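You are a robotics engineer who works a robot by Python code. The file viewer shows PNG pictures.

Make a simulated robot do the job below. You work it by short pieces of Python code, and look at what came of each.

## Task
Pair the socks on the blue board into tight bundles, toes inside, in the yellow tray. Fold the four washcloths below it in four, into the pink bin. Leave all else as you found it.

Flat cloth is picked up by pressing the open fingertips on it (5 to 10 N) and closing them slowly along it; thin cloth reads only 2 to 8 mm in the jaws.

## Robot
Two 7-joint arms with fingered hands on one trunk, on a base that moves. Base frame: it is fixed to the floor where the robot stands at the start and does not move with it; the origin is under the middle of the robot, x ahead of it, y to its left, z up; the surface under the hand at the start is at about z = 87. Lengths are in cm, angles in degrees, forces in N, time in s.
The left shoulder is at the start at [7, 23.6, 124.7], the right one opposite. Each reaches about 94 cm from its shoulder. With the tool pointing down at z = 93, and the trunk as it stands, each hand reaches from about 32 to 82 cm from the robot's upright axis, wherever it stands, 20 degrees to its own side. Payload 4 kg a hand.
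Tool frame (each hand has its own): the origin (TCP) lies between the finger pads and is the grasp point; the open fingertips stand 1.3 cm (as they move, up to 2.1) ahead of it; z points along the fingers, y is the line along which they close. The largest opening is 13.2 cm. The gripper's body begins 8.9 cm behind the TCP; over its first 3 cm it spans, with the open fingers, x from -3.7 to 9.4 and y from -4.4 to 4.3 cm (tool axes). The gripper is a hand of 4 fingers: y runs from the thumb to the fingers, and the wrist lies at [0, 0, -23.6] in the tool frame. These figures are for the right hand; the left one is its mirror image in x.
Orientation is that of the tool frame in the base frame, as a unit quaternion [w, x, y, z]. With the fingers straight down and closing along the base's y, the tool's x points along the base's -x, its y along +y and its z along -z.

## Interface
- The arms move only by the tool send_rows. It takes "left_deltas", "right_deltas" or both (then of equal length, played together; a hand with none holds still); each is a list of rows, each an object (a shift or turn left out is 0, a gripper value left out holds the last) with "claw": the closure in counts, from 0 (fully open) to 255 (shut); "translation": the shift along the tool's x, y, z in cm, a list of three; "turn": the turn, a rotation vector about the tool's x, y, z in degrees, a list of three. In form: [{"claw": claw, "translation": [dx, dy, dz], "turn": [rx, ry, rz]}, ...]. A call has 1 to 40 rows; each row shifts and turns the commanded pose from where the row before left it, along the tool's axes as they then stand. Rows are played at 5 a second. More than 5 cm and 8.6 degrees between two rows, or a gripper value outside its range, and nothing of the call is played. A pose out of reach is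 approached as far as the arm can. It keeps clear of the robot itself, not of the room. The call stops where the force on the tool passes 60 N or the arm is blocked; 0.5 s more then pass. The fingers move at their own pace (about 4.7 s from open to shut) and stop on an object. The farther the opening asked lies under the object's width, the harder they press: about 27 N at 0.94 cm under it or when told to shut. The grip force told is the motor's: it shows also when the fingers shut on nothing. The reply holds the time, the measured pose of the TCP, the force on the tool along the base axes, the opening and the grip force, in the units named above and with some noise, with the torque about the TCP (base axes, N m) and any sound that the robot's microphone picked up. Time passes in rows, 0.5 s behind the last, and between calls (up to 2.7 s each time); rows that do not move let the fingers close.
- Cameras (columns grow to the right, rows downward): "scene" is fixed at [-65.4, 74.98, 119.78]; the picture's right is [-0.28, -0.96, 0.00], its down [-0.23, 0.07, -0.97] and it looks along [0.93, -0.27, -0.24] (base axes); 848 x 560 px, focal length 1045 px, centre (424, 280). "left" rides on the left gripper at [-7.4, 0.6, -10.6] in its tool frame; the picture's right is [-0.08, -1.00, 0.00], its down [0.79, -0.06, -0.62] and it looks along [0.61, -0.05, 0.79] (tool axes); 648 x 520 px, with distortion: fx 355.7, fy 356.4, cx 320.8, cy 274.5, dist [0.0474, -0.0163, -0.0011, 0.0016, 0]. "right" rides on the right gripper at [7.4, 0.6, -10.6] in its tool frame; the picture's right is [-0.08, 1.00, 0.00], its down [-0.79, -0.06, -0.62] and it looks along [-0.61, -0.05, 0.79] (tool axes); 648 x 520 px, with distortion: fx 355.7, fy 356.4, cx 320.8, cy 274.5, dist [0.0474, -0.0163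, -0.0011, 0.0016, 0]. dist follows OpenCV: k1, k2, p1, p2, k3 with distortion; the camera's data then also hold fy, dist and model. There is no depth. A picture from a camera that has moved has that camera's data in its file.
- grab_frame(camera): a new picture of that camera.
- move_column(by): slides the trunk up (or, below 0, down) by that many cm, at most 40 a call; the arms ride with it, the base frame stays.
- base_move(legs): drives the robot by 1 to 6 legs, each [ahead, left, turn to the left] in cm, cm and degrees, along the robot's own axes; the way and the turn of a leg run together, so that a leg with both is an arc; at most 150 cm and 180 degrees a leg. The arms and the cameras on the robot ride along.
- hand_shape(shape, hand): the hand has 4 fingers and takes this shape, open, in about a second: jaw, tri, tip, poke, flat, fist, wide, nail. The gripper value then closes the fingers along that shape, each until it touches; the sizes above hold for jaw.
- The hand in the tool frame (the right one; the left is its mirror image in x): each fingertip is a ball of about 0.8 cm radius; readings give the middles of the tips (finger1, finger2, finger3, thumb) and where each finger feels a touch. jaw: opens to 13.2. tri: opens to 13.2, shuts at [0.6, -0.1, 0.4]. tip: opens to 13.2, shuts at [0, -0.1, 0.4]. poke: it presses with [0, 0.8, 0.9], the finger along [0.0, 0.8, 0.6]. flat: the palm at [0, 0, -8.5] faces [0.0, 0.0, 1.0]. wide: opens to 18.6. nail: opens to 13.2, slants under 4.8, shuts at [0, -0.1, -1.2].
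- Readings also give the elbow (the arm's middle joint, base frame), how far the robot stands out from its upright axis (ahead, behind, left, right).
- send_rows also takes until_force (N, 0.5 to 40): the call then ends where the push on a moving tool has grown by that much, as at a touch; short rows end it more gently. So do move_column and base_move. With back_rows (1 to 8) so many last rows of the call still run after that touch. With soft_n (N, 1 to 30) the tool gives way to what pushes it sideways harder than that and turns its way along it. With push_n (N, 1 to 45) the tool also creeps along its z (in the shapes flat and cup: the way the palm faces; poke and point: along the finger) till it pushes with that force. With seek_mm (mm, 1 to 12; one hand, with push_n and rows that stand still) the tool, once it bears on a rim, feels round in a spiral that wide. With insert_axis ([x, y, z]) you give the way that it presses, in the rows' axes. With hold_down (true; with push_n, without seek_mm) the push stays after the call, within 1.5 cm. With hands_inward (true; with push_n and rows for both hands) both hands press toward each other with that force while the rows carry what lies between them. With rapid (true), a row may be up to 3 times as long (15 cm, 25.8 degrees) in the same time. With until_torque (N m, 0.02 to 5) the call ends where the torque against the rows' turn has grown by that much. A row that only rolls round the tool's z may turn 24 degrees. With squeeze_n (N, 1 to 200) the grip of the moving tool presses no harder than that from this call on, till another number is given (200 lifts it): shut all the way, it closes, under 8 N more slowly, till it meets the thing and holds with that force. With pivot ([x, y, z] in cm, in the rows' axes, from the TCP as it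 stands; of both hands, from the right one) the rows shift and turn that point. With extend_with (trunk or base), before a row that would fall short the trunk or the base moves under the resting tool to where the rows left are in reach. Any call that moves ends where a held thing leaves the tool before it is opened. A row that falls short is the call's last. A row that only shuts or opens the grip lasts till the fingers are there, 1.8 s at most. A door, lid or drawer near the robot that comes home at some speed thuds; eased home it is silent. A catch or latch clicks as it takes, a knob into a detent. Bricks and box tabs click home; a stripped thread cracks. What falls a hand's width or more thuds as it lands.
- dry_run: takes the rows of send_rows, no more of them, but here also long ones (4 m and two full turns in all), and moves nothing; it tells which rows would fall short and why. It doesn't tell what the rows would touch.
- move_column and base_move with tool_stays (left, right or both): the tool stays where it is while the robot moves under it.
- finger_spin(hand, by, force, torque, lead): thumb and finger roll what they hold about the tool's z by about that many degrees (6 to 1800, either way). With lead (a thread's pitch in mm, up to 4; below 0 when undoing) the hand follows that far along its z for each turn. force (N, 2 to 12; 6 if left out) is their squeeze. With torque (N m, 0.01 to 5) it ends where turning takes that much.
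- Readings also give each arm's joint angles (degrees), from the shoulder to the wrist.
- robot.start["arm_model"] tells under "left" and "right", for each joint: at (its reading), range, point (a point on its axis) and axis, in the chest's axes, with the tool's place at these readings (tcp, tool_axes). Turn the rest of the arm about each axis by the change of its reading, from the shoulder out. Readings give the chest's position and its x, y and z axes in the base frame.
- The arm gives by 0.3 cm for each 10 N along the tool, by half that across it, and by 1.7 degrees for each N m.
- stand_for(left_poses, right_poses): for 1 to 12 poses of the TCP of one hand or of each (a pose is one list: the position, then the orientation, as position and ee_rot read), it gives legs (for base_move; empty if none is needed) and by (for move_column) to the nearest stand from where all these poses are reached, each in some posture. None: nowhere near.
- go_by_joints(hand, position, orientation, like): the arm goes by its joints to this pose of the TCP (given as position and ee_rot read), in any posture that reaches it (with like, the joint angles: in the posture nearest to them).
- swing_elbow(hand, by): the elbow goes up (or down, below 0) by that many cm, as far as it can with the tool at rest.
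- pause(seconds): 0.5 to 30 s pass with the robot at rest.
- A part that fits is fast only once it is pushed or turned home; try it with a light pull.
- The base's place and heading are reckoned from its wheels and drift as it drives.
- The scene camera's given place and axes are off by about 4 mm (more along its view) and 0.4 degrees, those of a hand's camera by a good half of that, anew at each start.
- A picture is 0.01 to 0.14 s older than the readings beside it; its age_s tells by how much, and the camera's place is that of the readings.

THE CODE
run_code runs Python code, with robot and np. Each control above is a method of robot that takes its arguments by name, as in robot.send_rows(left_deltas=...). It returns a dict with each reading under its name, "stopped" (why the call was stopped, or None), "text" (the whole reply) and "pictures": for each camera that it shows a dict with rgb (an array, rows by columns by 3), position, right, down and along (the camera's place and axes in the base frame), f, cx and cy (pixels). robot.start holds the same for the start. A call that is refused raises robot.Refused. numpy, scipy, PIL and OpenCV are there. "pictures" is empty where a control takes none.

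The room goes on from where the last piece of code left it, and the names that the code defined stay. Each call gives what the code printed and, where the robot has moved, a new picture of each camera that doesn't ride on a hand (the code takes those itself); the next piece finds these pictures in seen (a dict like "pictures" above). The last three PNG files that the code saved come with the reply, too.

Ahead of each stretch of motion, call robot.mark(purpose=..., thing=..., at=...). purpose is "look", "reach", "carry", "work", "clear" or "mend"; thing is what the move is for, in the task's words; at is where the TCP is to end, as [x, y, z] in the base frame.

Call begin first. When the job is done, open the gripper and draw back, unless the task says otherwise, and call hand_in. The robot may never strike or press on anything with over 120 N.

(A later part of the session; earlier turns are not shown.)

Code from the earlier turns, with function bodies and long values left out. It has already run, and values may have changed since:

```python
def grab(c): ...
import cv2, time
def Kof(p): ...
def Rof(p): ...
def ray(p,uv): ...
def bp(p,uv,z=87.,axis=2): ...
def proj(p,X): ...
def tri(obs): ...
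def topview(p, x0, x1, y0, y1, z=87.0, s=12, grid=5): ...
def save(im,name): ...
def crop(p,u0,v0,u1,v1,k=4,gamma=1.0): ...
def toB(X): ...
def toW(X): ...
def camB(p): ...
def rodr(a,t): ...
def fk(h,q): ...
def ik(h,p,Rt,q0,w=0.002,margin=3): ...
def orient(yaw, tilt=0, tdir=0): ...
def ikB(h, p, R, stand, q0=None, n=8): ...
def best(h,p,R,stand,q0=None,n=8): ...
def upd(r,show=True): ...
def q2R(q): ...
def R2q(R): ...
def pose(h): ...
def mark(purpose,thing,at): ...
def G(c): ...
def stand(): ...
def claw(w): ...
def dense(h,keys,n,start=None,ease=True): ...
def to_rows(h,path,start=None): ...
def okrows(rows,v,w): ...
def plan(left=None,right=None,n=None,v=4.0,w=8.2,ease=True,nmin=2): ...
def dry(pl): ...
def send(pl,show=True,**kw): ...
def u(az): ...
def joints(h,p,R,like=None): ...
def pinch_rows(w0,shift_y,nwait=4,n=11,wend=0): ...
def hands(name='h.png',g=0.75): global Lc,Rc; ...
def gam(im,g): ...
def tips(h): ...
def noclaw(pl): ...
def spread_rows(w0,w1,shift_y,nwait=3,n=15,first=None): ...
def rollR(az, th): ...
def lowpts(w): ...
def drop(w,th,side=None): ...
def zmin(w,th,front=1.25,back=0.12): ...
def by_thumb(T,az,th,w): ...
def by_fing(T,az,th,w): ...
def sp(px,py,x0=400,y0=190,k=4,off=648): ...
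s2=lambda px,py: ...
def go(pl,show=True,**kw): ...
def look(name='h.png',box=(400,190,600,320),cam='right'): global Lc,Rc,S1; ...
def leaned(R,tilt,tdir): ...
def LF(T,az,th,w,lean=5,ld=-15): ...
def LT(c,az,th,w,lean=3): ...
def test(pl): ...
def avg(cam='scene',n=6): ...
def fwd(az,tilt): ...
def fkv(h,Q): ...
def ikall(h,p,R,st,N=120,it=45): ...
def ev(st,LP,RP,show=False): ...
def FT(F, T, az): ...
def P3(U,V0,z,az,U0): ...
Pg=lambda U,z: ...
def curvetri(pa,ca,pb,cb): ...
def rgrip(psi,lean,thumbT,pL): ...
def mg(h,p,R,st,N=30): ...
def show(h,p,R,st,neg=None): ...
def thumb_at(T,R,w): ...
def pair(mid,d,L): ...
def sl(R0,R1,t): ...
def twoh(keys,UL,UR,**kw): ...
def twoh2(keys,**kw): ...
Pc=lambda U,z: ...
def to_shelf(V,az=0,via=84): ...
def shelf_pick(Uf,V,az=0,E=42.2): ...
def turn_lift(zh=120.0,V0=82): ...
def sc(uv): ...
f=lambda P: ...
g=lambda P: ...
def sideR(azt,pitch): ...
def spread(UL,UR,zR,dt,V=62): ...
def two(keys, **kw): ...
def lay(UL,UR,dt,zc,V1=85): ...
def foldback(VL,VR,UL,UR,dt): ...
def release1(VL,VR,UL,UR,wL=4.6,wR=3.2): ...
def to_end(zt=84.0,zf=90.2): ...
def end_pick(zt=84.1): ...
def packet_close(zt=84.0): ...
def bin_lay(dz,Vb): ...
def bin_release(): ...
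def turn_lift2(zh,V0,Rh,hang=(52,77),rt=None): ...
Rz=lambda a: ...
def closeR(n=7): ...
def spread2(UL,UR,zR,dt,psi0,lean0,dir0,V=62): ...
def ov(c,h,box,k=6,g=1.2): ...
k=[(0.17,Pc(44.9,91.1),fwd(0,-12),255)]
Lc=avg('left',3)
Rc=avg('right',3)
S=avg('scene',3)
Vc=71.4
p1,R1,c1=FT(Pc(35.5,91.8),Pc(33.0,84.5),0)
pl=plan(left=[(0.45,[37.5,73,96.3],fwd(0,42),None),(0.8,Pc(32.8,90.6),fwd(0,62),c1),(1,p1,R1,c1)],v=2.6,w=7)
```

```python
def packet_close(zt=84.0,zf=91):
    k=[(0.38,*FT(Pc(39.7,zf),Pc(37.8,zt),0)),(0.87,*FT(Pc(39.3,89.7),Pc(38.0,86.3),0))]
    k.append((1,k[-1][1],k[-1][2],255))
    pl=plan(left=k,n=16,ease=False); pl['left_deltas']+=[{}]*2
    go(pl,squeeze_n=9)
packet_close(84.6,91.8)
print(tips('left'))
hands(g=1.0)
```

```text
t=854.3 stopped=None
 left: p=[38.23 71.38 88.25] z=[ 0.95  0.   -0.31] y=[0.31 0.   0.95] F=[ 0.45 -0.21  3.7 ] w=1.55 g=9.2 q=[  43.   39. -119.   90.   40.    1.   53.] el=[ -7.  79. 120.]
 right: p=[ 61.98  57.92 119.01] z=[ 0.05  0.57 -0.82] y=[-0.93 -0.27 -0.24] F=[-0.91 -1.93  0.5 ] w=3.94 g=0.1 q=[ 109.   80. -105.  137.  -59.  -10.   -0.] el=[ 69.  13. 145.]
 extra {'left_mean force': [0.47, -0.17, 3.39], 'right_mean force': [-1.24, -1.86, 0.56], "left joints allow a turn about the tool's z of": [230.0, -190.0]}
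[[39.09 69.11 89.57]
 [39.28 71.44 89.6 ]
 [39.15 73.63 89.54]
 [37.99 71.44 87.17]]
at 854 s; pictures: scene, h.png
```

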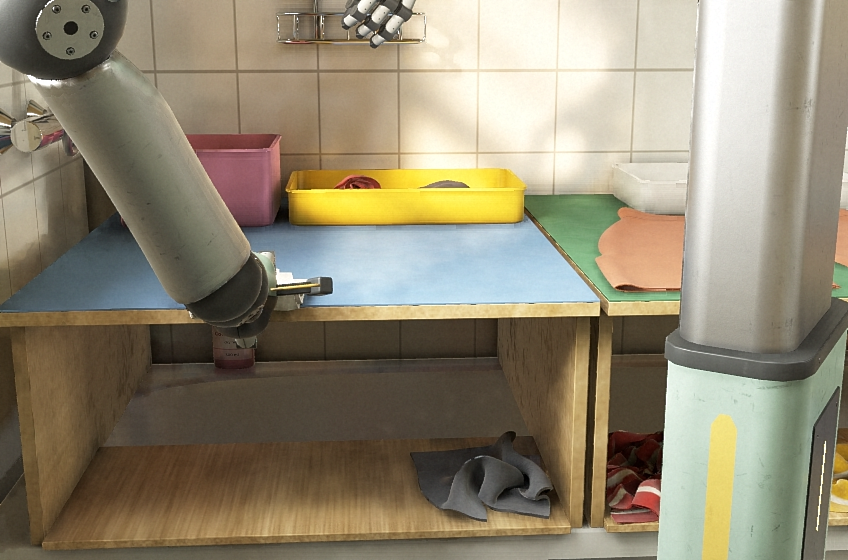

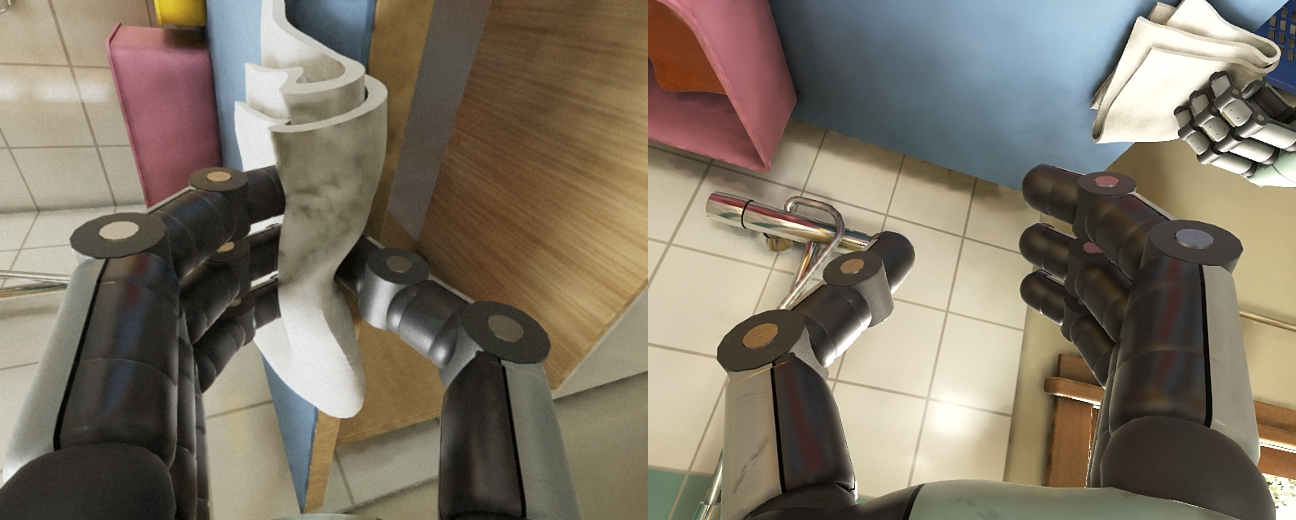

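```python
mark('carry','folded white washcloth to the pink bin',[95,84.5,98])
pl=plan(left=[(0.14,Pc(37.5,91),fwd(0,66),None),(0.48,[42,Vc+1.5,101.5],fwd(0,45),None),(1,[66,80,113],fwd(5,35),None)],v=2.8,w=5)
print(len(pl['left_deltas']),test(pl))
go(pl)
hands(g=1.0)
S=avg('scene',2);save(crop(S,100,20,300,180,k=4,gamma=1.2),'s.png')
```

```text
23 (True, 'every row is in reach')
t=859.5 stopped=None
 left: p=[ 66.04  79.94 112.9 ] z=[ 0.57  0.05 -0.82] y=[0.82 0.07 0.57] F=[-0.34  0.64  0.7 ] w=1.21 g=9.3 q=[  92.    2. -100.   66.  -48.   -3.  105.] el=[ 20.  80. 143.]
 right: p=[ 62.    57.91 119.  ] z=[ 0.05  0.57 -0.82] y=[-0.93 -0.27 -0.24] F=[-0.54 -2.26  0.3 ] w=3.94 g=0.0 q=[ 112.   80. -108.  138.  -58.  -10.    0.] el=[ 69.  13. 145.]
 extra {"left joints allow a turn about the tool's z of": [310.0, -130.0]}
at 860 s; pictures: scene, h.png, s.png
```

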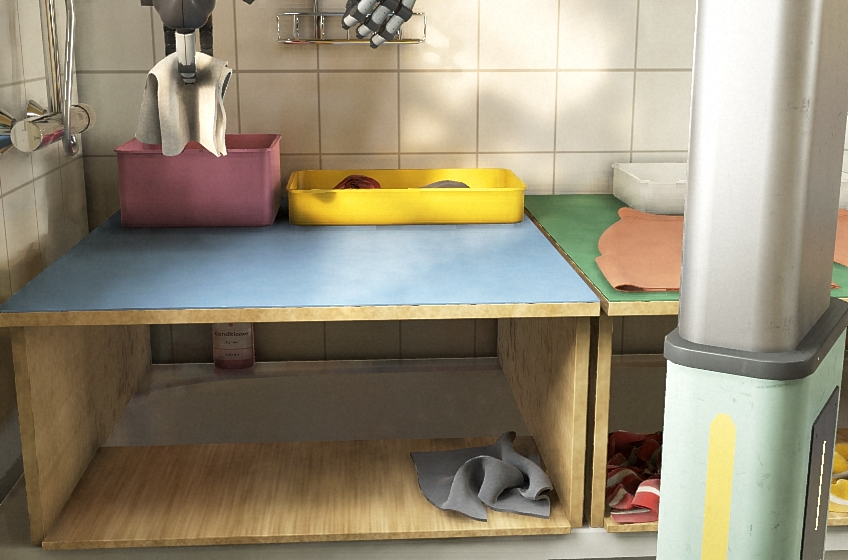

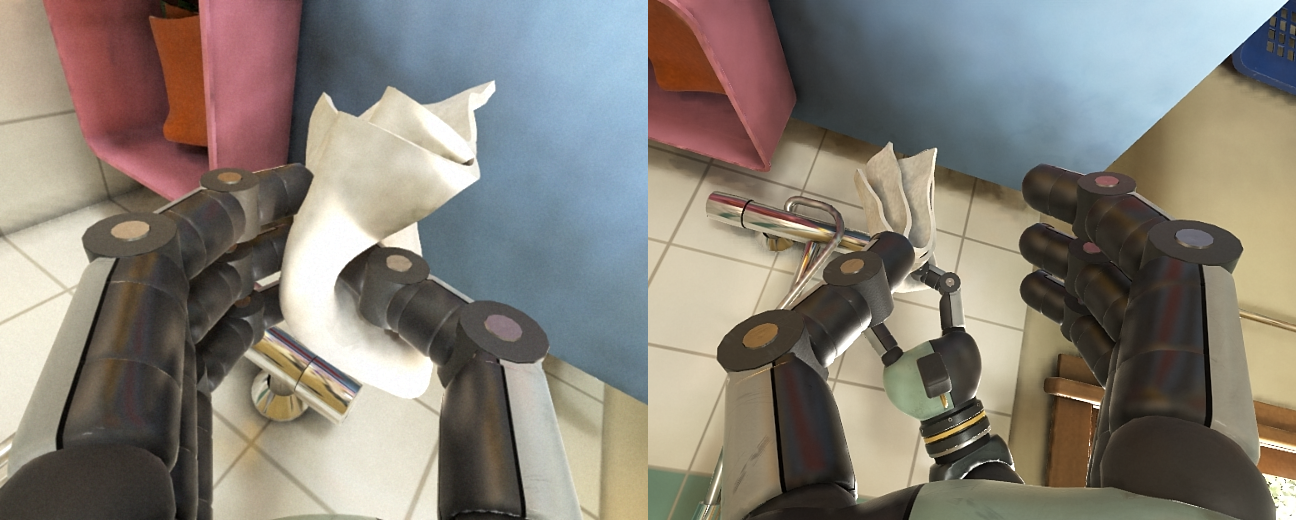

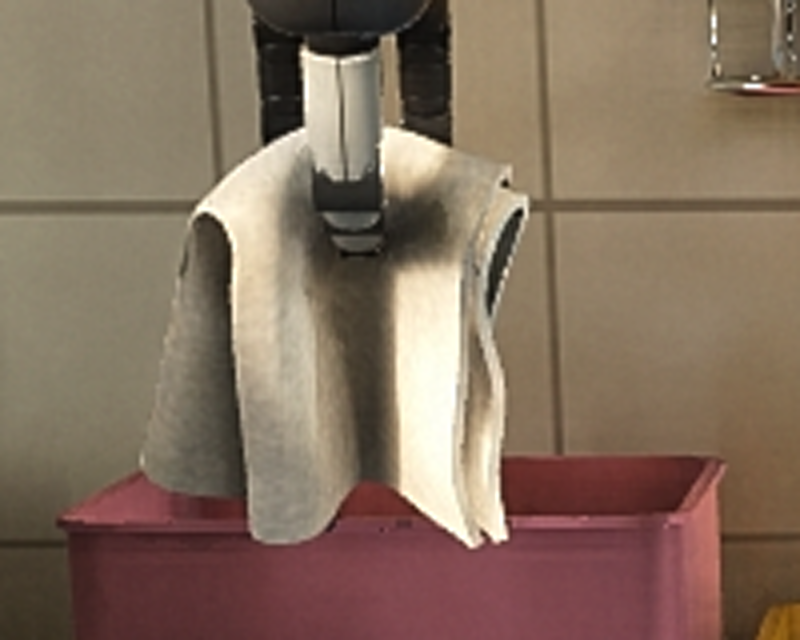

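```python
r=upd(robot.base_move(legs=[[0,0,-75]],tool_stays='left'),False);print(r['stopped'])
if not r['stopped']:
    r=upd(robot.move_column(by=-18,tool_stays='left'),False);print(r['stopped'])
print(stand(),pose('left')[0],pose('right')[0])
Vb=84.6
for tl in (38,42,47):
    pl=plan(left=[(0.5,[88,83.8,115.5],fwd(5,35),None),(0.8,[100,Vb,113],fwd(5,tl),None),(1,[103.8,Vb,106.8],fwd(5,tl),None)],v=2.4,w=5)
    ok,t=test(pl);print(tl,ok,t)
    if ok: break
if ok and not r['stopped']:
    go(pl)
    look('h.png',(100,30,320,240),'left')
```

```text
None
None
(np.float64(13.262212381021788), np.float64(33.59640937303676), np.float64(-20.5), 124.68) [ 66.22  79.72 112.94] [ 49.65  -7.5  101.08]
38 True every row is in reach
t=880.3 stopped=None
 left: p=[103.84  84.72 106.78] z=[ 0.61  0.05 -0.79] y=[0.78 0.07 0.62] F=[0.76 0.27 0.6 ] w=1.21 g=9.1 q=[-62. 126.  23.  36. -30.  32. 122.] el=[ 56.  72. 132.]
 right: p=[ 49.65  -7.45 101.04] z=[ 0.56  0.1  -0.82] y=[-0.5   0.83 -0.24] F=[-2.12 -0.15  0.4 ] w=3.94 g=0.1 q=[ 111.   80. -107.  137.  -58.  -10.   -0.] el=[  8. -26. 127.]
 extra {"left joints allow a turn about the tool's z of": [360.0, -60.0]}
at 880 s; pictures: scene, h.png
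```

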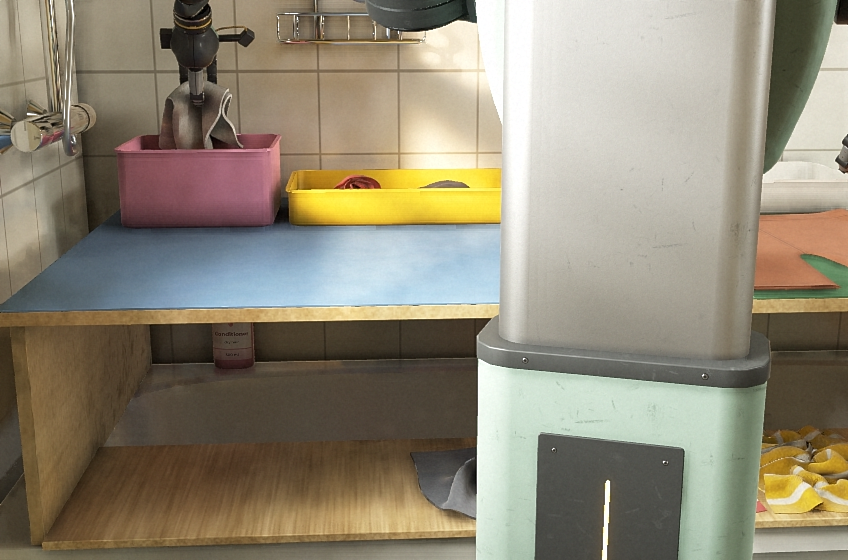

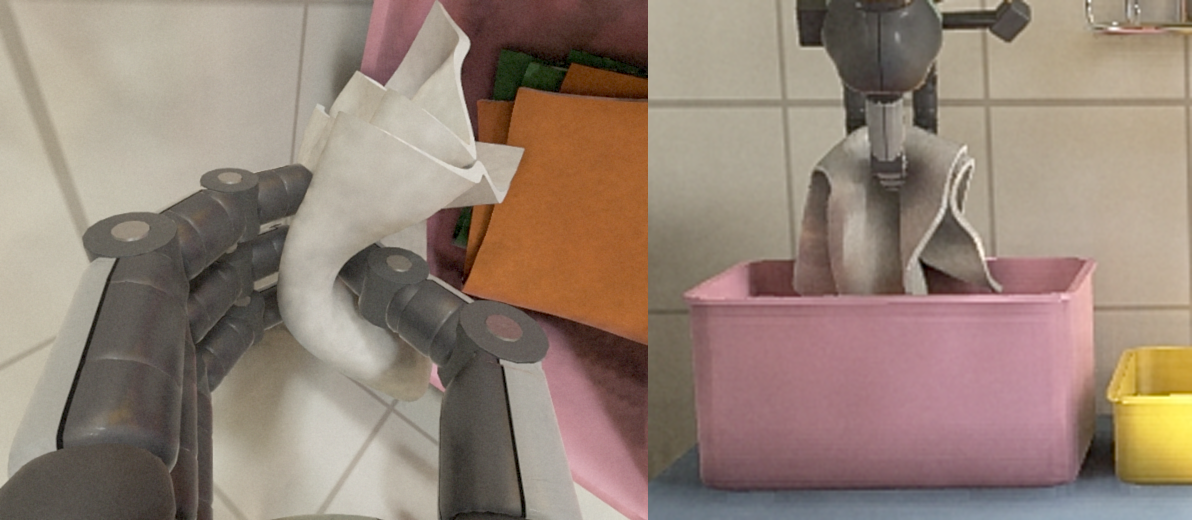

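```python
Lc=avg('left',4);S=avg('scene',4)
save(np.hstack([crop(Lc,240,0,560,420,k=2.4,gamma=0.9),cv2.resize(crop(S,140,60,280,180,k=8,gamma=0.7),(1176,1008))]),'h.png')
print(tri([(Lc,(440,2)),(S,sc((243,146)))]))
```

```text
(array([106.12,  77.77,  97.63]), [0.07417559817125523, 0.07417559817124267])
at 880 s; pictures: h.png
```

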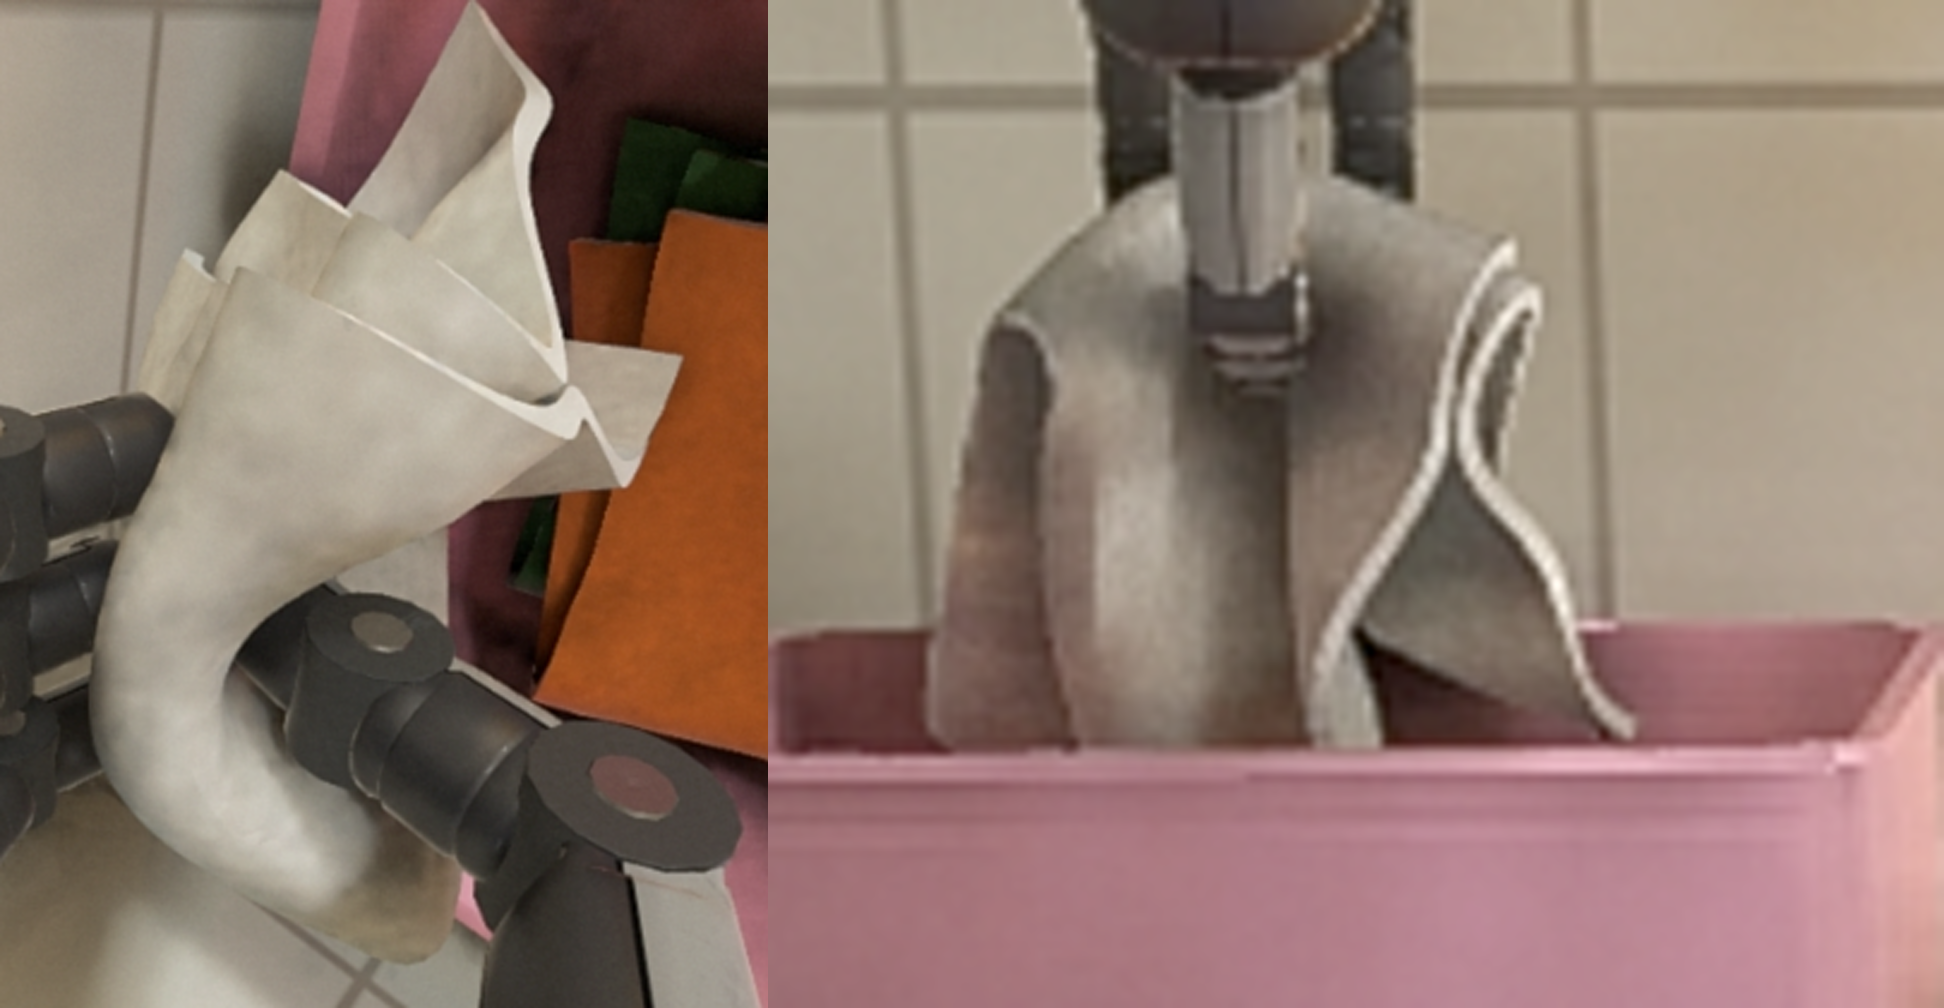

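```python
p,R=pose('left');print(p,(tips('left')-p)@R)
for z in (94.5,95.5,96.5): print(z,bp(Lc,(523,148),z).round(1),np.round(proj(S,bp(Lc,(523,148),z))-np.array([3.5,4.5])))
print('bend',tri([(Lc,(503,200)),(S,sc((206,146)))]))
print('foldend R',tri([(Lc,(478,182)),(S,sc((229,90)))]))
print('foldend L',tri([(Lc,(418,398)),(S,sc((169,98)))]))
for n,uv in [('or far R',(519,88)),('or B',(478,101)),('or far L',(464,290))]: print(n,bp(Lc,uv,92.3).round(1),bp(Lc,uv,94).round(1))
for U_,z_,tl in [(103.8,105,25),(103.8,105,30),(102.5,105,20),(102,105,15),(101,104,10),(105.5,105,40),(106,105,45),(93,98,10),(95,99,5),(98,101,5),(100,103,10)]:
    print(U_,z_,tl,test(plan(left=[(1,[U_,Vb,z_],fwd(5,tl),None)],v=2,w=5))[0])
```

```text
[103.84  84.72 106.78] [[-2.24  1.11  0.42]
 [ 0.06  1.54  0.52]
 [ 2.31  1.09  0.34]
 [ 0.02 -1.27  0.18]]
94.5 [100.9  82.7  94.5] [213. 168.]
95.5 [100.8  82.4  95.5] [214. 162.]
96.5 [100.6  82.1  96.5] [215. 157.]
bend (array([100.12,  83.65,  98.46]), [0.17765146488962924, 0.17765146488961825])
foldend R (array([ 99.78,  79.49, 107.91]), [0.33773284329180364, 0.3377328432918004])
foldend L (array([ 98.61,  88.92, 106.53]), [0.0944664129483641, 0.09446641294838318])
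or far R [102.7  80.6  92.3] [102.4  80.4  94. ]
or B [104.5  81.8  92.3] [104.   81.4  94. ]
or far L [100.1  93.6  92.3] [100.   92.4  94. ]
103.8 105 25 False
103.8 105 30 False
102.5 105 20 False
102 105 15 False
101 104 10 False
105.5 105 40 True
106 105 45 True
93 98 10 True
95 99 5 False
98 101 5 False
100 103 10 False
at 880 s; pictures: scene
```

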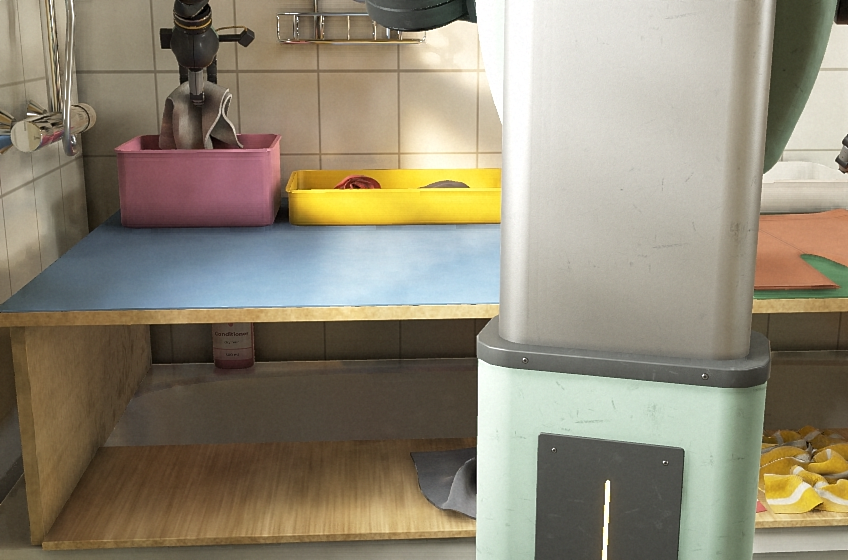

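```python
for uv in [(376,5),(366,60),(385,5),(440,378),(470,400),(545,440),(640,497)]: print(uv,bp(Lc,uv,100.4).round(1))
for uv in [(500,52),(590,50),(647,75),(647,345)]: print(uv,bp(Lc,uv,91).round(1))
Rq=lambda yaw,ln,d:leaned(orient(yaw),ln,d)
Ub=96.3
k1=[(0.45,[99.5,86.5,109],Rq(-38,31,22),None),(1,[Ub,90.3,107.5],Rq(-88,27,52),None)]
k2=[(1.3,[Ub,89.8,103.5],Rq(-88,28,56),None),(1.6,[Ub,86,100.6],Rq(-88,28,64),None),(1.95,[Ub,81.6,98.2],Rq(-88,28,72),None)]
print(test(plan(left=k1,v=2,w=6)),test(plan(left=k1+k2,v=2,w=6)))
```

```text
(376, 5) [107.5  78.1 100.4]
(366, 60) [107.4  79.9 100.4]
(385, 5) [107.1  78.  100.4]
(440, 378) [ 98.3  94.1 100.4]
(470, 400) [ 96.4  94.2 100.4]
(545, 440) [ 92.8  93.5 100.4]
(640, 497) [ 88.8  93.2 100.4]
(500, 52) [104.7  79.5  91. ]
(590, 50) [100.7  78.6  91. ]
(647, 75) [98. 79. 91.]
(647, 345) [89.8 91.7 91. ]
Traceback (most recent call last):
  File "code218", line 7, in <module>
    print(test(plan(left=k1,v=2,w=6)),test(plan(left=k1+k2,v=2,w=6)))
                                      ~~~~^^^^^^^^^^^^^^^^^^^^^^^^^^
  File "code70", line 3, in test
    t=robot.dry_run(**pl)['text']; return 'every row is in reach' in t, t.split('\n')[0][:170]
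      ~~~~~~~~~~~~~^^^^^^
Refused: the rows must be a list of 1 to 40 entries
at 880 s; pictures: scene
```

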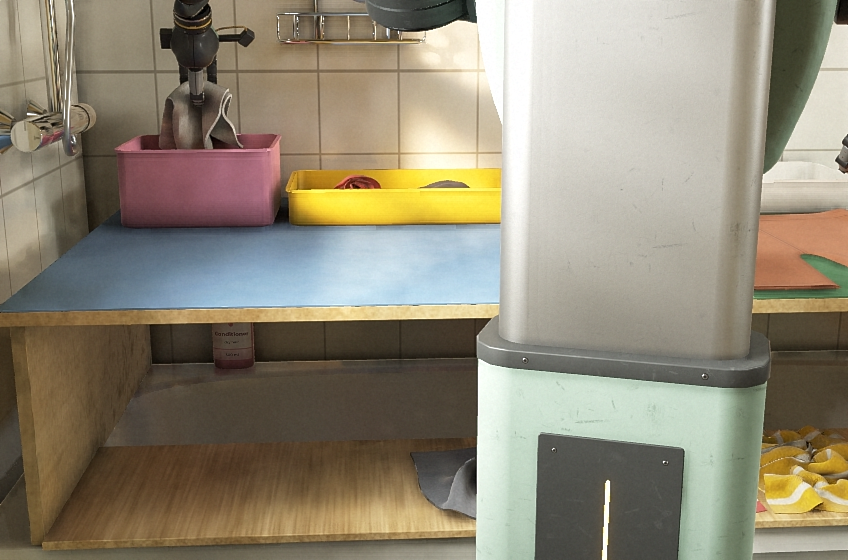

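```python
Ub=96.6
for ln,d0,d1 in [(24,55,70),(26,55,70),(28,58,74),(26,50,62)]:
    k1=[(0.45,[99.8,86,109],Rq(-38,31,22),None),(1,[Ub,88.6,107.5],Rq(-88,ln,d0),None)]
    k2=[(1.3,[Ub,88.6,103.5],Rq(-88,ln,d0+3),None),(1.6,[Ub,85.3,100.6],Rq(-88,ln,(d0+d1)/2),None),(1.95,[Ub,81.4,98.2],Rq(-88,ln,d1),None)]
    print(ln,d0,d1,test(plan(left=k1,v=2,w=6)),test(plan(left=k1+k2,v=3,w=8,ease=False)))
```

```text
24 55 70 (True, 'every row is in reach') (False, 'left hand would fall short: row 19, 22, 24, 25, 26 (row 19: joint 1 at its end (1 is at the shoulder); short by 1.1 cm and 0.0 degrees; another posture of the arm reaches')
26 55 70 (True, 'every row is in reach') (False, 'left hand would fall short: row 22, 23, 24, 25, 26 (row 22: joint 1, 2 at its end (1 is at the shoulder); short by 0.8 cm and 1.0 degrees; another posture of the arm reac')
28 58 74 (True, 'every row is in reach') (False, 'left hand would fall short: row 21, 22, 23, 24, 25, 26 (row 21: joint 1, 2 at its end (1 is at the shoulder); short by 1.2 cm and 1.0 degrees; another posture of the arm ')
26 50 62 (True, 'every row is in reach') (True, 'every row is in reach')
at 880 s; pictures: scene
```

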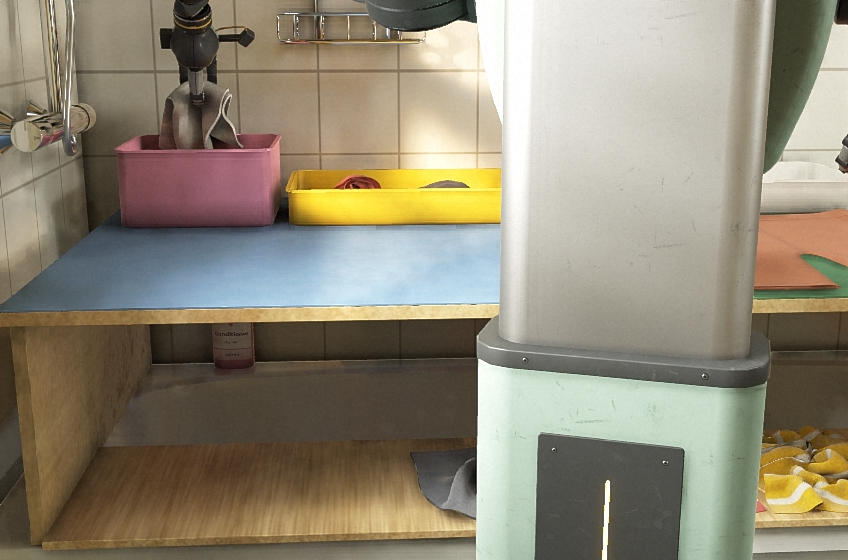

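```python
print([j['range'] for j in robot.start['arm_model']['left']['joints']] if 'joints' in robot.start['arm_model']['left'] else robot.start['arm_model']['left'])
mark('carry','folded white washcloth onto the stack in the pink bin',[Ub,81.4,98.2])
k1=[(0.45,[99.8,86,109],Rq(-38,31,22),None),(1,[Ub,88.3,107.5],Rq(-88,26,50),None)]
go(plan(left=k1,v=2,w=6))
upd(robot.pause(seconds=0.6),False)
Lc=avg('left',2);S=avg('scene',2)
save(np.hstack([gam(Lc['rgb'],0.8),cv2.resize(crop(S,110,30,290,180,k=4,gamma=0.7),(624,520))]),'h.png')
```

```text
{'at': [1.04, 128.4, -12.17, 131.3, -55.33, 21.72, -136.35], 'range': [[-66.0, 170.0], [-23.0, 147.0], [-147.0, 147.0], [2.0, 144.0], [-84.0, 84.0], [-115.0, 115.0], [-172.0, 172.0]], 'point': [[6.65, 15.99, 0.08], [6.65, 23.31, 0.09], [6.52, 31.47, 6.58], [9.28, 50.9, 21.26], [32.16, 41.31, 7.88], [34.24, 43.38, 0.6], [34.29, 43.35, -4.9]], 'axis': [[0.0, -1.0, -0.0019], [0.9998, 0.0, 0.021], [0.013, -0.7825, -0.6225], [-0.1946, 0.6087, -0.7692], [-0.6375, -0.6744, -0.3724], [-0.7238, 0.6899, -0.0104], [-0.0094, 0.0053, 0.9999]], 'slides': [False, False, False, False, False, False, False], 'tcp': [34.46, 43.25, -23.03], 'tool_axes': [[-1.0, -0.0004, -0.0094], [-0.0003, 1.0, -0.0053], [0.0094, -0.0053, -0.9999]]}
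t=886.2 stopped=None
 left: p=[ 96.5   88.14 107.65] z=[ 0.28  0.34 -0.9 ] y=[ 0.09 -0.94 -0.33] F=[1.01 0.52 0.4 ] w=1.08 g=9.1 q=[-56. 142. -20.  44. -20.  47.  52.] el=[ 58.  65. 137.]
 right: p=[ 49.63  -7.47 101.04] z=[ 0.56  0.1  -0.82] y=[-0.5   0.83 -0.24] F=[-2.26  0.03  0.3 ] w=3.94 g=0.1 q=[ 111.   80. -107.  137.  -58.  -10.   -0.] el=[  8. -26. 127.]
 extra {"left joints allow a turn about the tool's z of": [250.0, -150.0]}
at 887 s; pictures: scene, h.png
```

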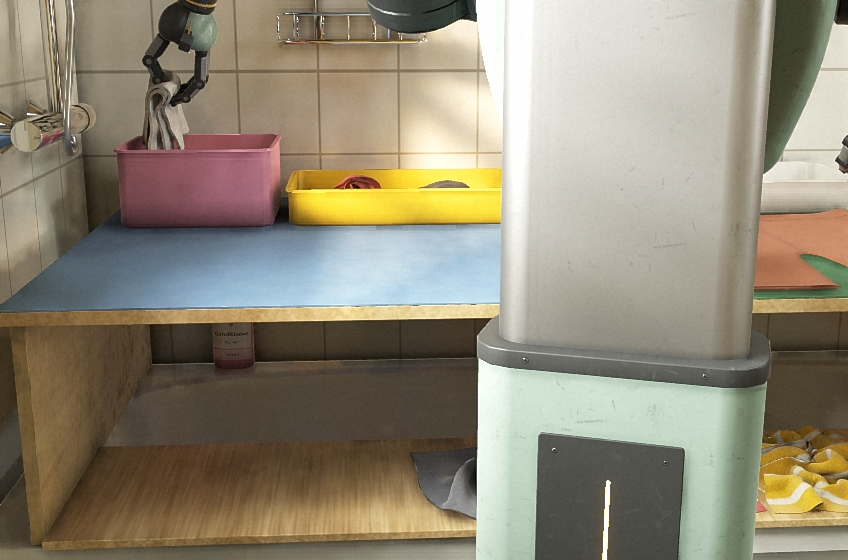

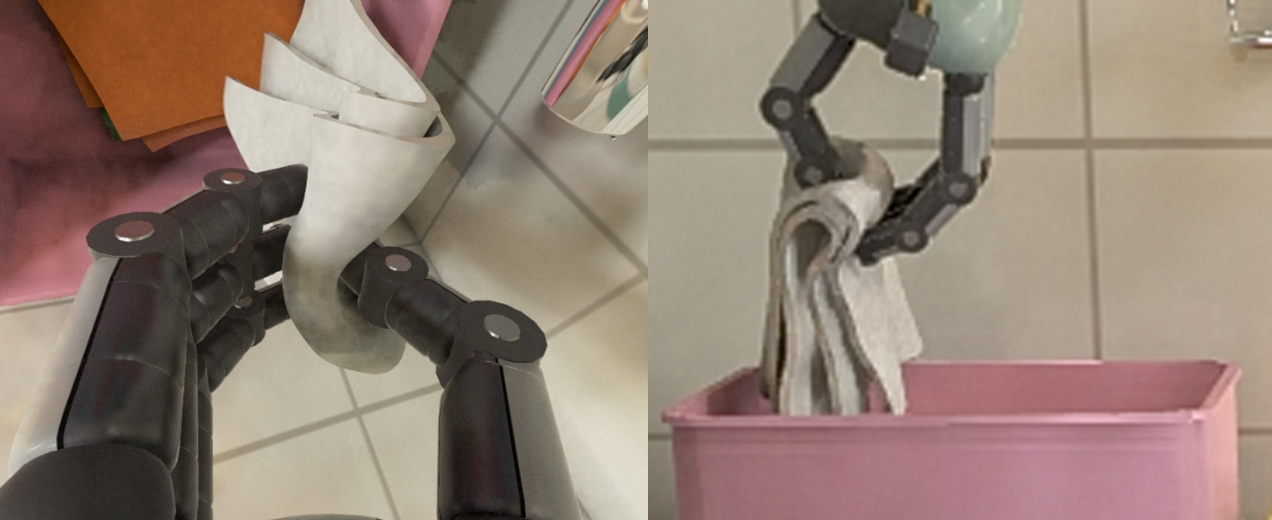

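```python
Lc=avg('left',5);S=avg('scene',8)
save(np.hstack([crop(Lc,200,0,480,400,k=2.5,gamma=0.9),cv2.resize(crop(S,125,55,215,165,k=9,gamma=0.7),(818,1000))]),'h.png')
for n,a in [('A',(227,78)),('B',(266,33)),('D',(300,0)),('mid',(245,165))]:
    print(n,[ (bp(Lc,a,z).round(1),np.round(proj(S,bp(Lc,a,z))-np.array([3.5,4.5]))) for z in (95,96.5,98)])
for U_ in (100,103,106):
    X=bp(S,sc((188.5,132)),U_,0);print(X,np.round(proj(Lc,X)))
print(tri([(Lc,(452,145)),(S,sc((152,91)))]))
```

```text
A [(array([97., 87., 95.]), array([183., 169.])), (array([96.2, 86.8, 96.5]), array([183., 160.])), (array([95.4, 86.6, 98. ]), array([184., 152.]))]
B [(array([94.8, 89. , 95. ]), array([169., 171.])), (array([94.1, 88.7, 96.5]), array([170., 162.])), (array([93.5, 88.3, 98. ]), array([171., 154.]))]
D [(array([93.3, 90.7, 95. ]), array([157., 172.])), (array([92.8, 90.2, 96.5]), array([159., 163.])), (array([92.3, 89.7, 98. ]), array([161., 155.]))]
mid [(array([102.7,  87.9,  95. ]), array([183., 164.])), (array([101.4,  87.6,  96.5]), array([183., 156.])), (array([100.2,  87.3,  98. ]), array([183., 148.]))]
[100.    86.28 100.8 ] [236. 198.]
[103.    86.72 100.48] [244. 231.]
[106.    87.17 100.17] [250. 257.]
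(array([ 91.61,  90.56, 108.35]), [0.1692084211541348, 0.1692084211541404])
at 887 s; pictures: h.png
```

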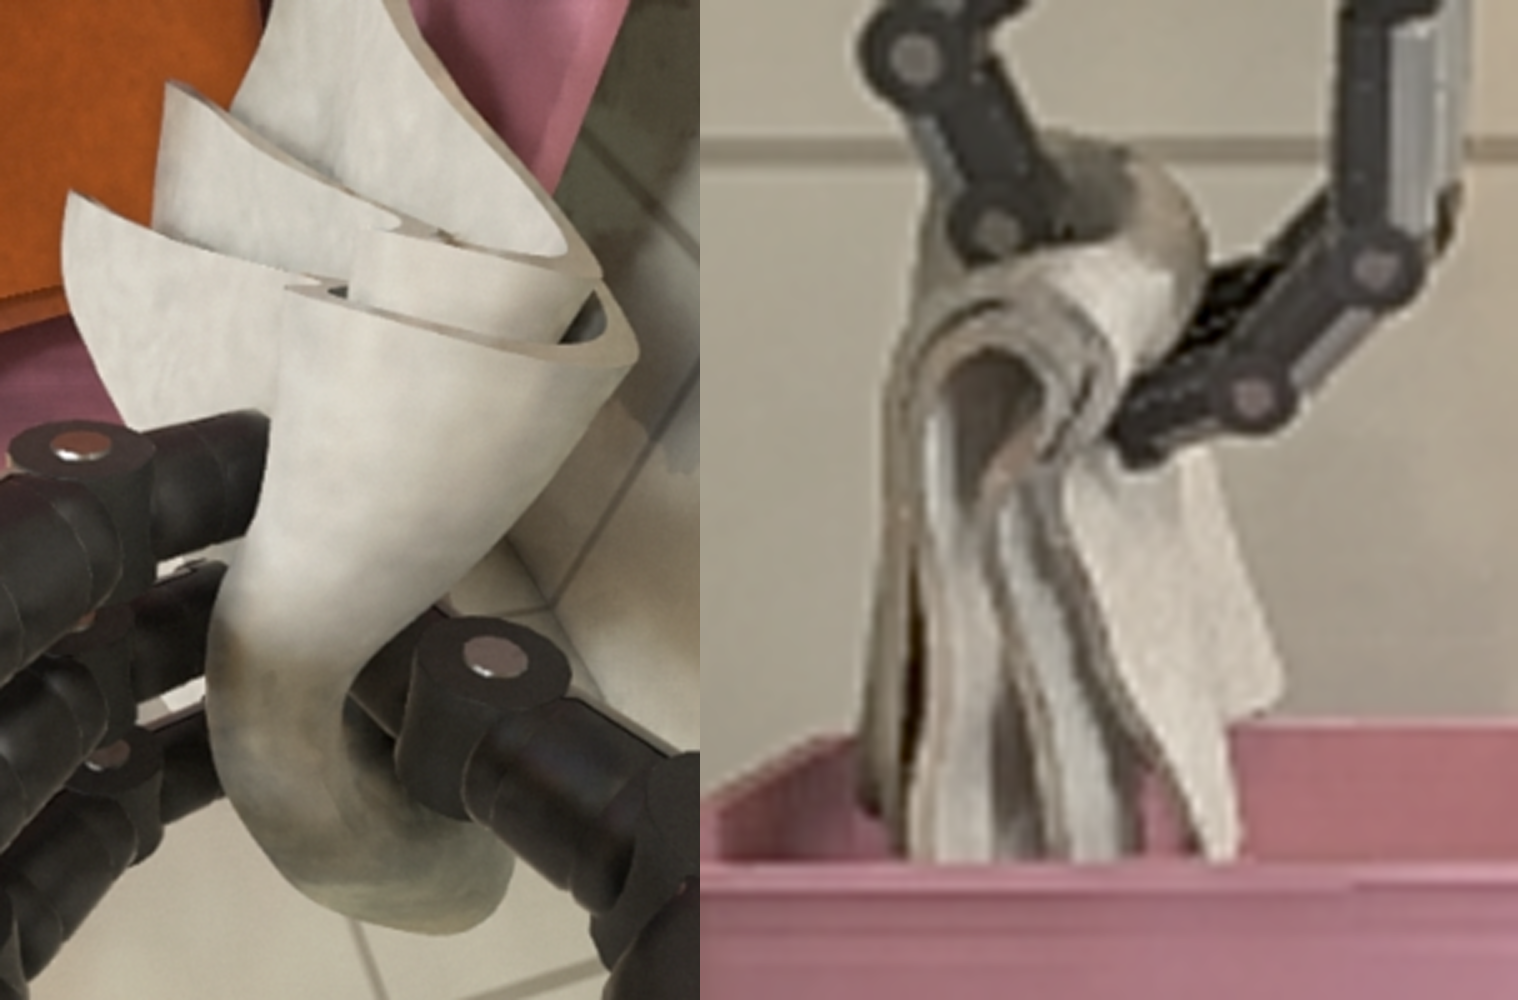

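```python
def layV(ln0,ln1,yaw=-99):
    k1=[(0.55,[96.8,81.5,108],Rq(yaw+4,21,22),None),(1,[97,77.2,105.6],Rq(yaw,ln0,-15),None)]
    k2=[(1.25,[96.8,78.2,103.2],Rq(yaw,ln0,-15),None),(1.6,[96.2,82.6,100.4],Rq(yaw,(ln0+ln1)/2,-12),None),(2,[95.3,87.3,97.6],Rq(yaw,ln1,-10),None)]
    return k1,k2
for ln0,ln1 in [(16,20),(18,23),(20,26)]:
    k1,k2=layV(ln0,ln1)
    print(ln0,ln1,test(plan(left=k1,v=2,w=6)),test(plan(left=k1+k2,v=3,w=8,ease=False)))
```

```text
16 20 (True, 'every row is in reach') (True, 'every row is in reach')
18 23 (True, 'every row is in reach') (True, 'every row is in reach')
20 26 (True, 'every row is in reach') (True, 'every row is in reach')
at 887 s; pictures: scene
```

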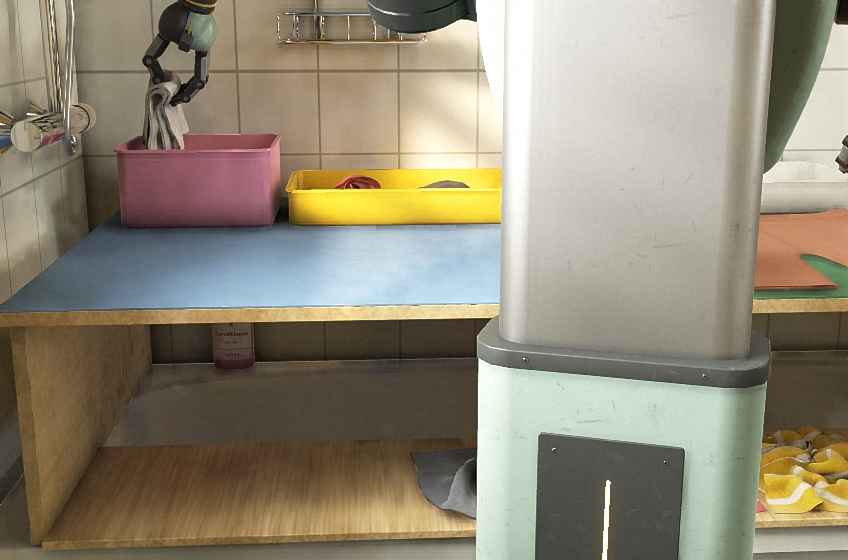

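```python
mark('carry','folded white washcloth onto the stack in the pink bin',[95.3,87.8,97.6])
k1=[(0.55,[96.8,81,108],Rq(-95,20,20),None),(1,[96.8,76.0,105.8],Rq(-99,16,-15),None)]
go(plan(left=k1,v=1.8,w=5))
Lc=avg('left',2);S=avg('scene',3)
save(np.hstack([gam(Lc['rgb'],0.8),cv2.resize(crop(S,140,30,320,180,k=4,gamma=0.7),(624,520))]),'h.png')
```

```text
t=889.4 stopped=None
 left: p=[ 96.76  76.05 105.8 ] z=[ 0.26 -0.07 -0.96] y=[-0.16 -0.99  0.03] F=[0.6  0.54 0.4 ] w=0.96 g=9.4 q=[-53. 138.  -9.  47. -12.  57.  49.] el=[ 57.  67. 138.]
 right: p=[ 49.65  -7.46 101.04] z=[ 0.56  0.1  -0.82] y=[-0.5   0.83 -0.24] F=[-2.33 -0.09  0.4 ] w=3.94 g=0.1 q=[ 111.   80. -107.  137.  -58.  -10.   -0.] el=[  8. -26. 127.]
 extra {"left joints allow a turn about the tool's z of": [280.0, -160.0]}
at 890 s; pictures: scene, h.png
```

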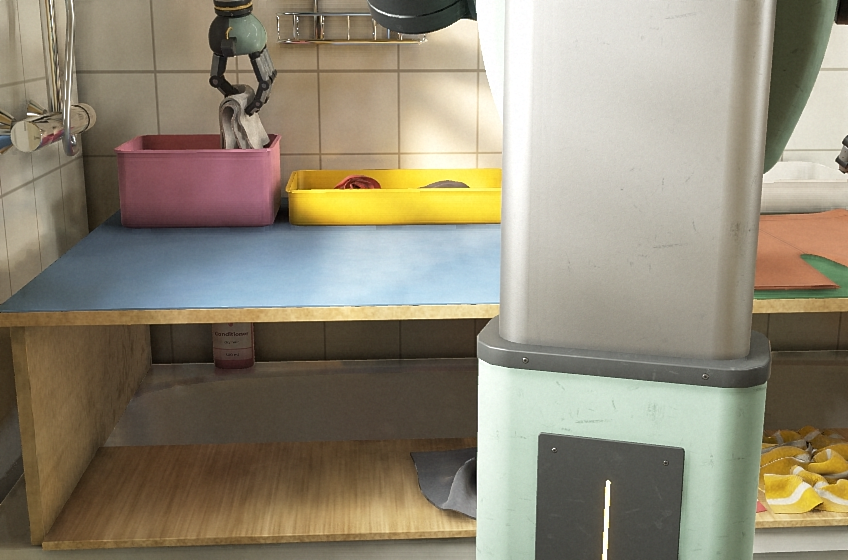

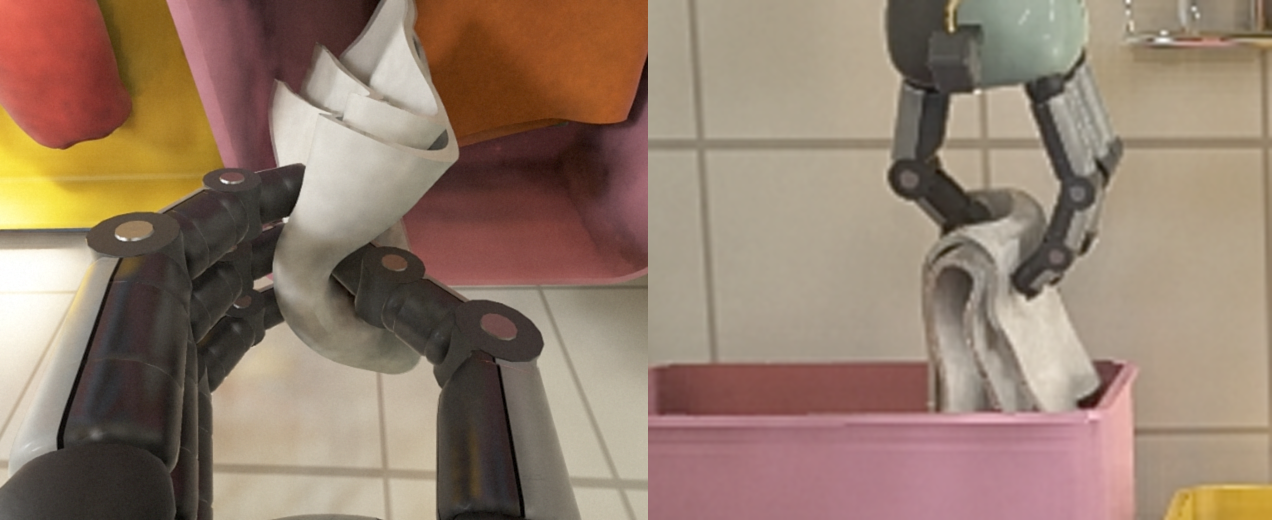

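```python
k2=[(0.17,[96.8,77.0,103.9],Rq(-99,16,-15),None),(0.58,[96.2,82.4,100.8],Rq(-99,18,-15),None),(1,[95.3,87.6,97.8],Rq(-99,21,-14),None)]
pl=plan(left=k2,v=1.4,w=4);print(len(pl['left_deltas']),test(pl))
go(pl)
Lc=avg('left',2);S=avg('scene',3)
save(np.hstack([gam(Lc['rgb'],0.8),cv2.resize(crop(S,110,30,290,180,k=4,gamma=0.7),(624,520))]),'h.png')
```

```text
16 (False, 'left hand would fall short: row 16 (row 16: joint 1 at its end (1 is at the shoulder); short by 0.5 cm and 0.0 degrees; another posture of the arm reaches the last pose; ')
NOT SENT: left hand would fall short: row 16 (row 16: joint 1 at its end (1 is at the shoulder); short by 0.5 cm and 0.0 degrees; another posture of the arm reaches the last pose; with extend_with the robot looks for a place from which the rows are in reach)
left fingertips at the last pose, as now bent (base frame): [[109.4, 65.4, 96.6], [111.3, 64.2, 97.3], [113.4, 63.9, 98.3], [112.1, 66.6, 97.6]]
Traceback (most recent call last):
  File "code224", line 3, in <module>
    go(pl)
    ~~^^^^
  File "code44", line 5, in go
    print('NOT SENT:',d['text']); raise SystemExit
                                  ^^^^^^^^^^^^^^^^
SystemExit
at 891 s; pictures: scene
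```

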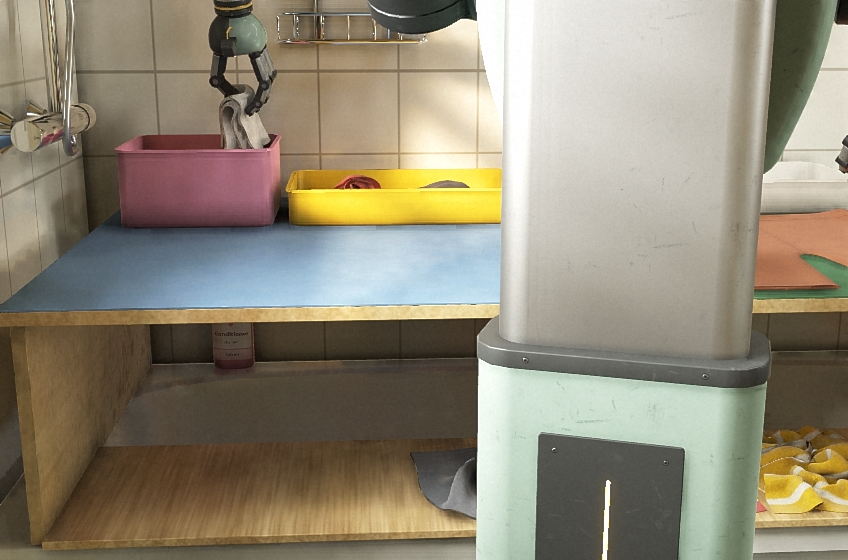

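```python
for ln,d,zz,V_ in [(21,-8,97.8,87.6),(23,-10,97.8,87.6),(20,-5,97.8,87.6),(24,-14,97.8,87.6),(19,-8,97.8,87.6),(22,-5,97.8,87.6)]:
    k2=[(0.17,[96.8,77.0,103.9],Rq(-99,16,-15),None),(0.58,[96.2,82.4,100.8],Rq(-99,(16+ln)/2,(d-15)/2),None),(1,[95.3,V_,zz],Rq(-99,ln,d),None)]
    k3=[(1.4,[95.1,V_-0.6,zz+0.4],Rq(-99,ln,d),None),(1.8,[94.3,V_+0.6,zz+3],Rq(-99,ln,d),None),(2.5,[92,V_,zz+10],Rq(-90,ln+4,d),None)]
    print(ln,d,test(plan(left=k2,v=1.4,w=4)),test(plan(left=k2+k3,v=1.6,w=4,ease=False))[0])
```

```text
21 -8 (True, 'every row is in reach') True
23 -10 (True, 'every row is in reach') True
20 -5 (True, 'every row is in reach') True
24 -14 (True, 'every row is in reach') True
19 -8 (False, 'left hand would fall short: row 16 (row 16: joint 1 at its end (1 is at the shoulder); short by 0.6 cm and 0.0 degrees; another posture of the arm reaches the last pose; ') False
22 -5 (True, 'every row is in reach') True
at 891 s; pictures: scene
```

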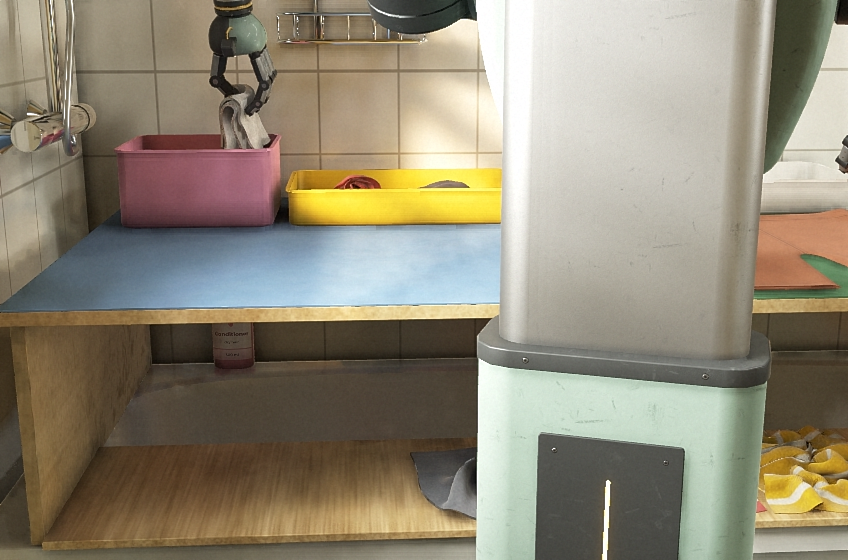

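```python
ln,d=22,-9
k2=[(0.17,[96.8,77.0,103.9],Rq(-99,16,-15),None),(0.58,[96.2,82.4,100.8],Rq(-99,19,-12),None),(1,[95.3,87.6,97.9],Rq(-99,ln,d),None)]
go(plan(left=k2,v=1.4,w=4))
Lc=avg('left',2);S=avg('scene',3)
save(np.hstack([gam(Lc['rgb'],0.8),cv2.resize(crop(S,110,30,290,180,k=4,gamma=0.7),(624,520))]),'h.png')
```

```text
t=894.5 stopped=None
 left: p=[95.32 87.63 97.9 ] z=[ 0.37 -0.06 -0.93] y=[-0.15 -0.99 -0.  ] F=[0.54 0.32 0.6 ] w=0.87 g=8.8 q=[-63. 125.  -5.  39.  -3.  50.  43.] el=[ 56.  73. 131.]
 right: p=[ 49.65  -7.44 101.04] z=[ 0.56  0.1  -0.82] y=[-0.5   0.83 -0.24] F=[-2.14 -0.05  0.1 ] w=3.94 g=0.0 q=[ 111.   80. -107.  137.  -58.  -10.   -0.] el=[  8. -26. 127.]
 extra {"left joints allow a turn about the tool's z of": [240.0, -150.0]}
at 895 s; pictures: scene, h.png
```

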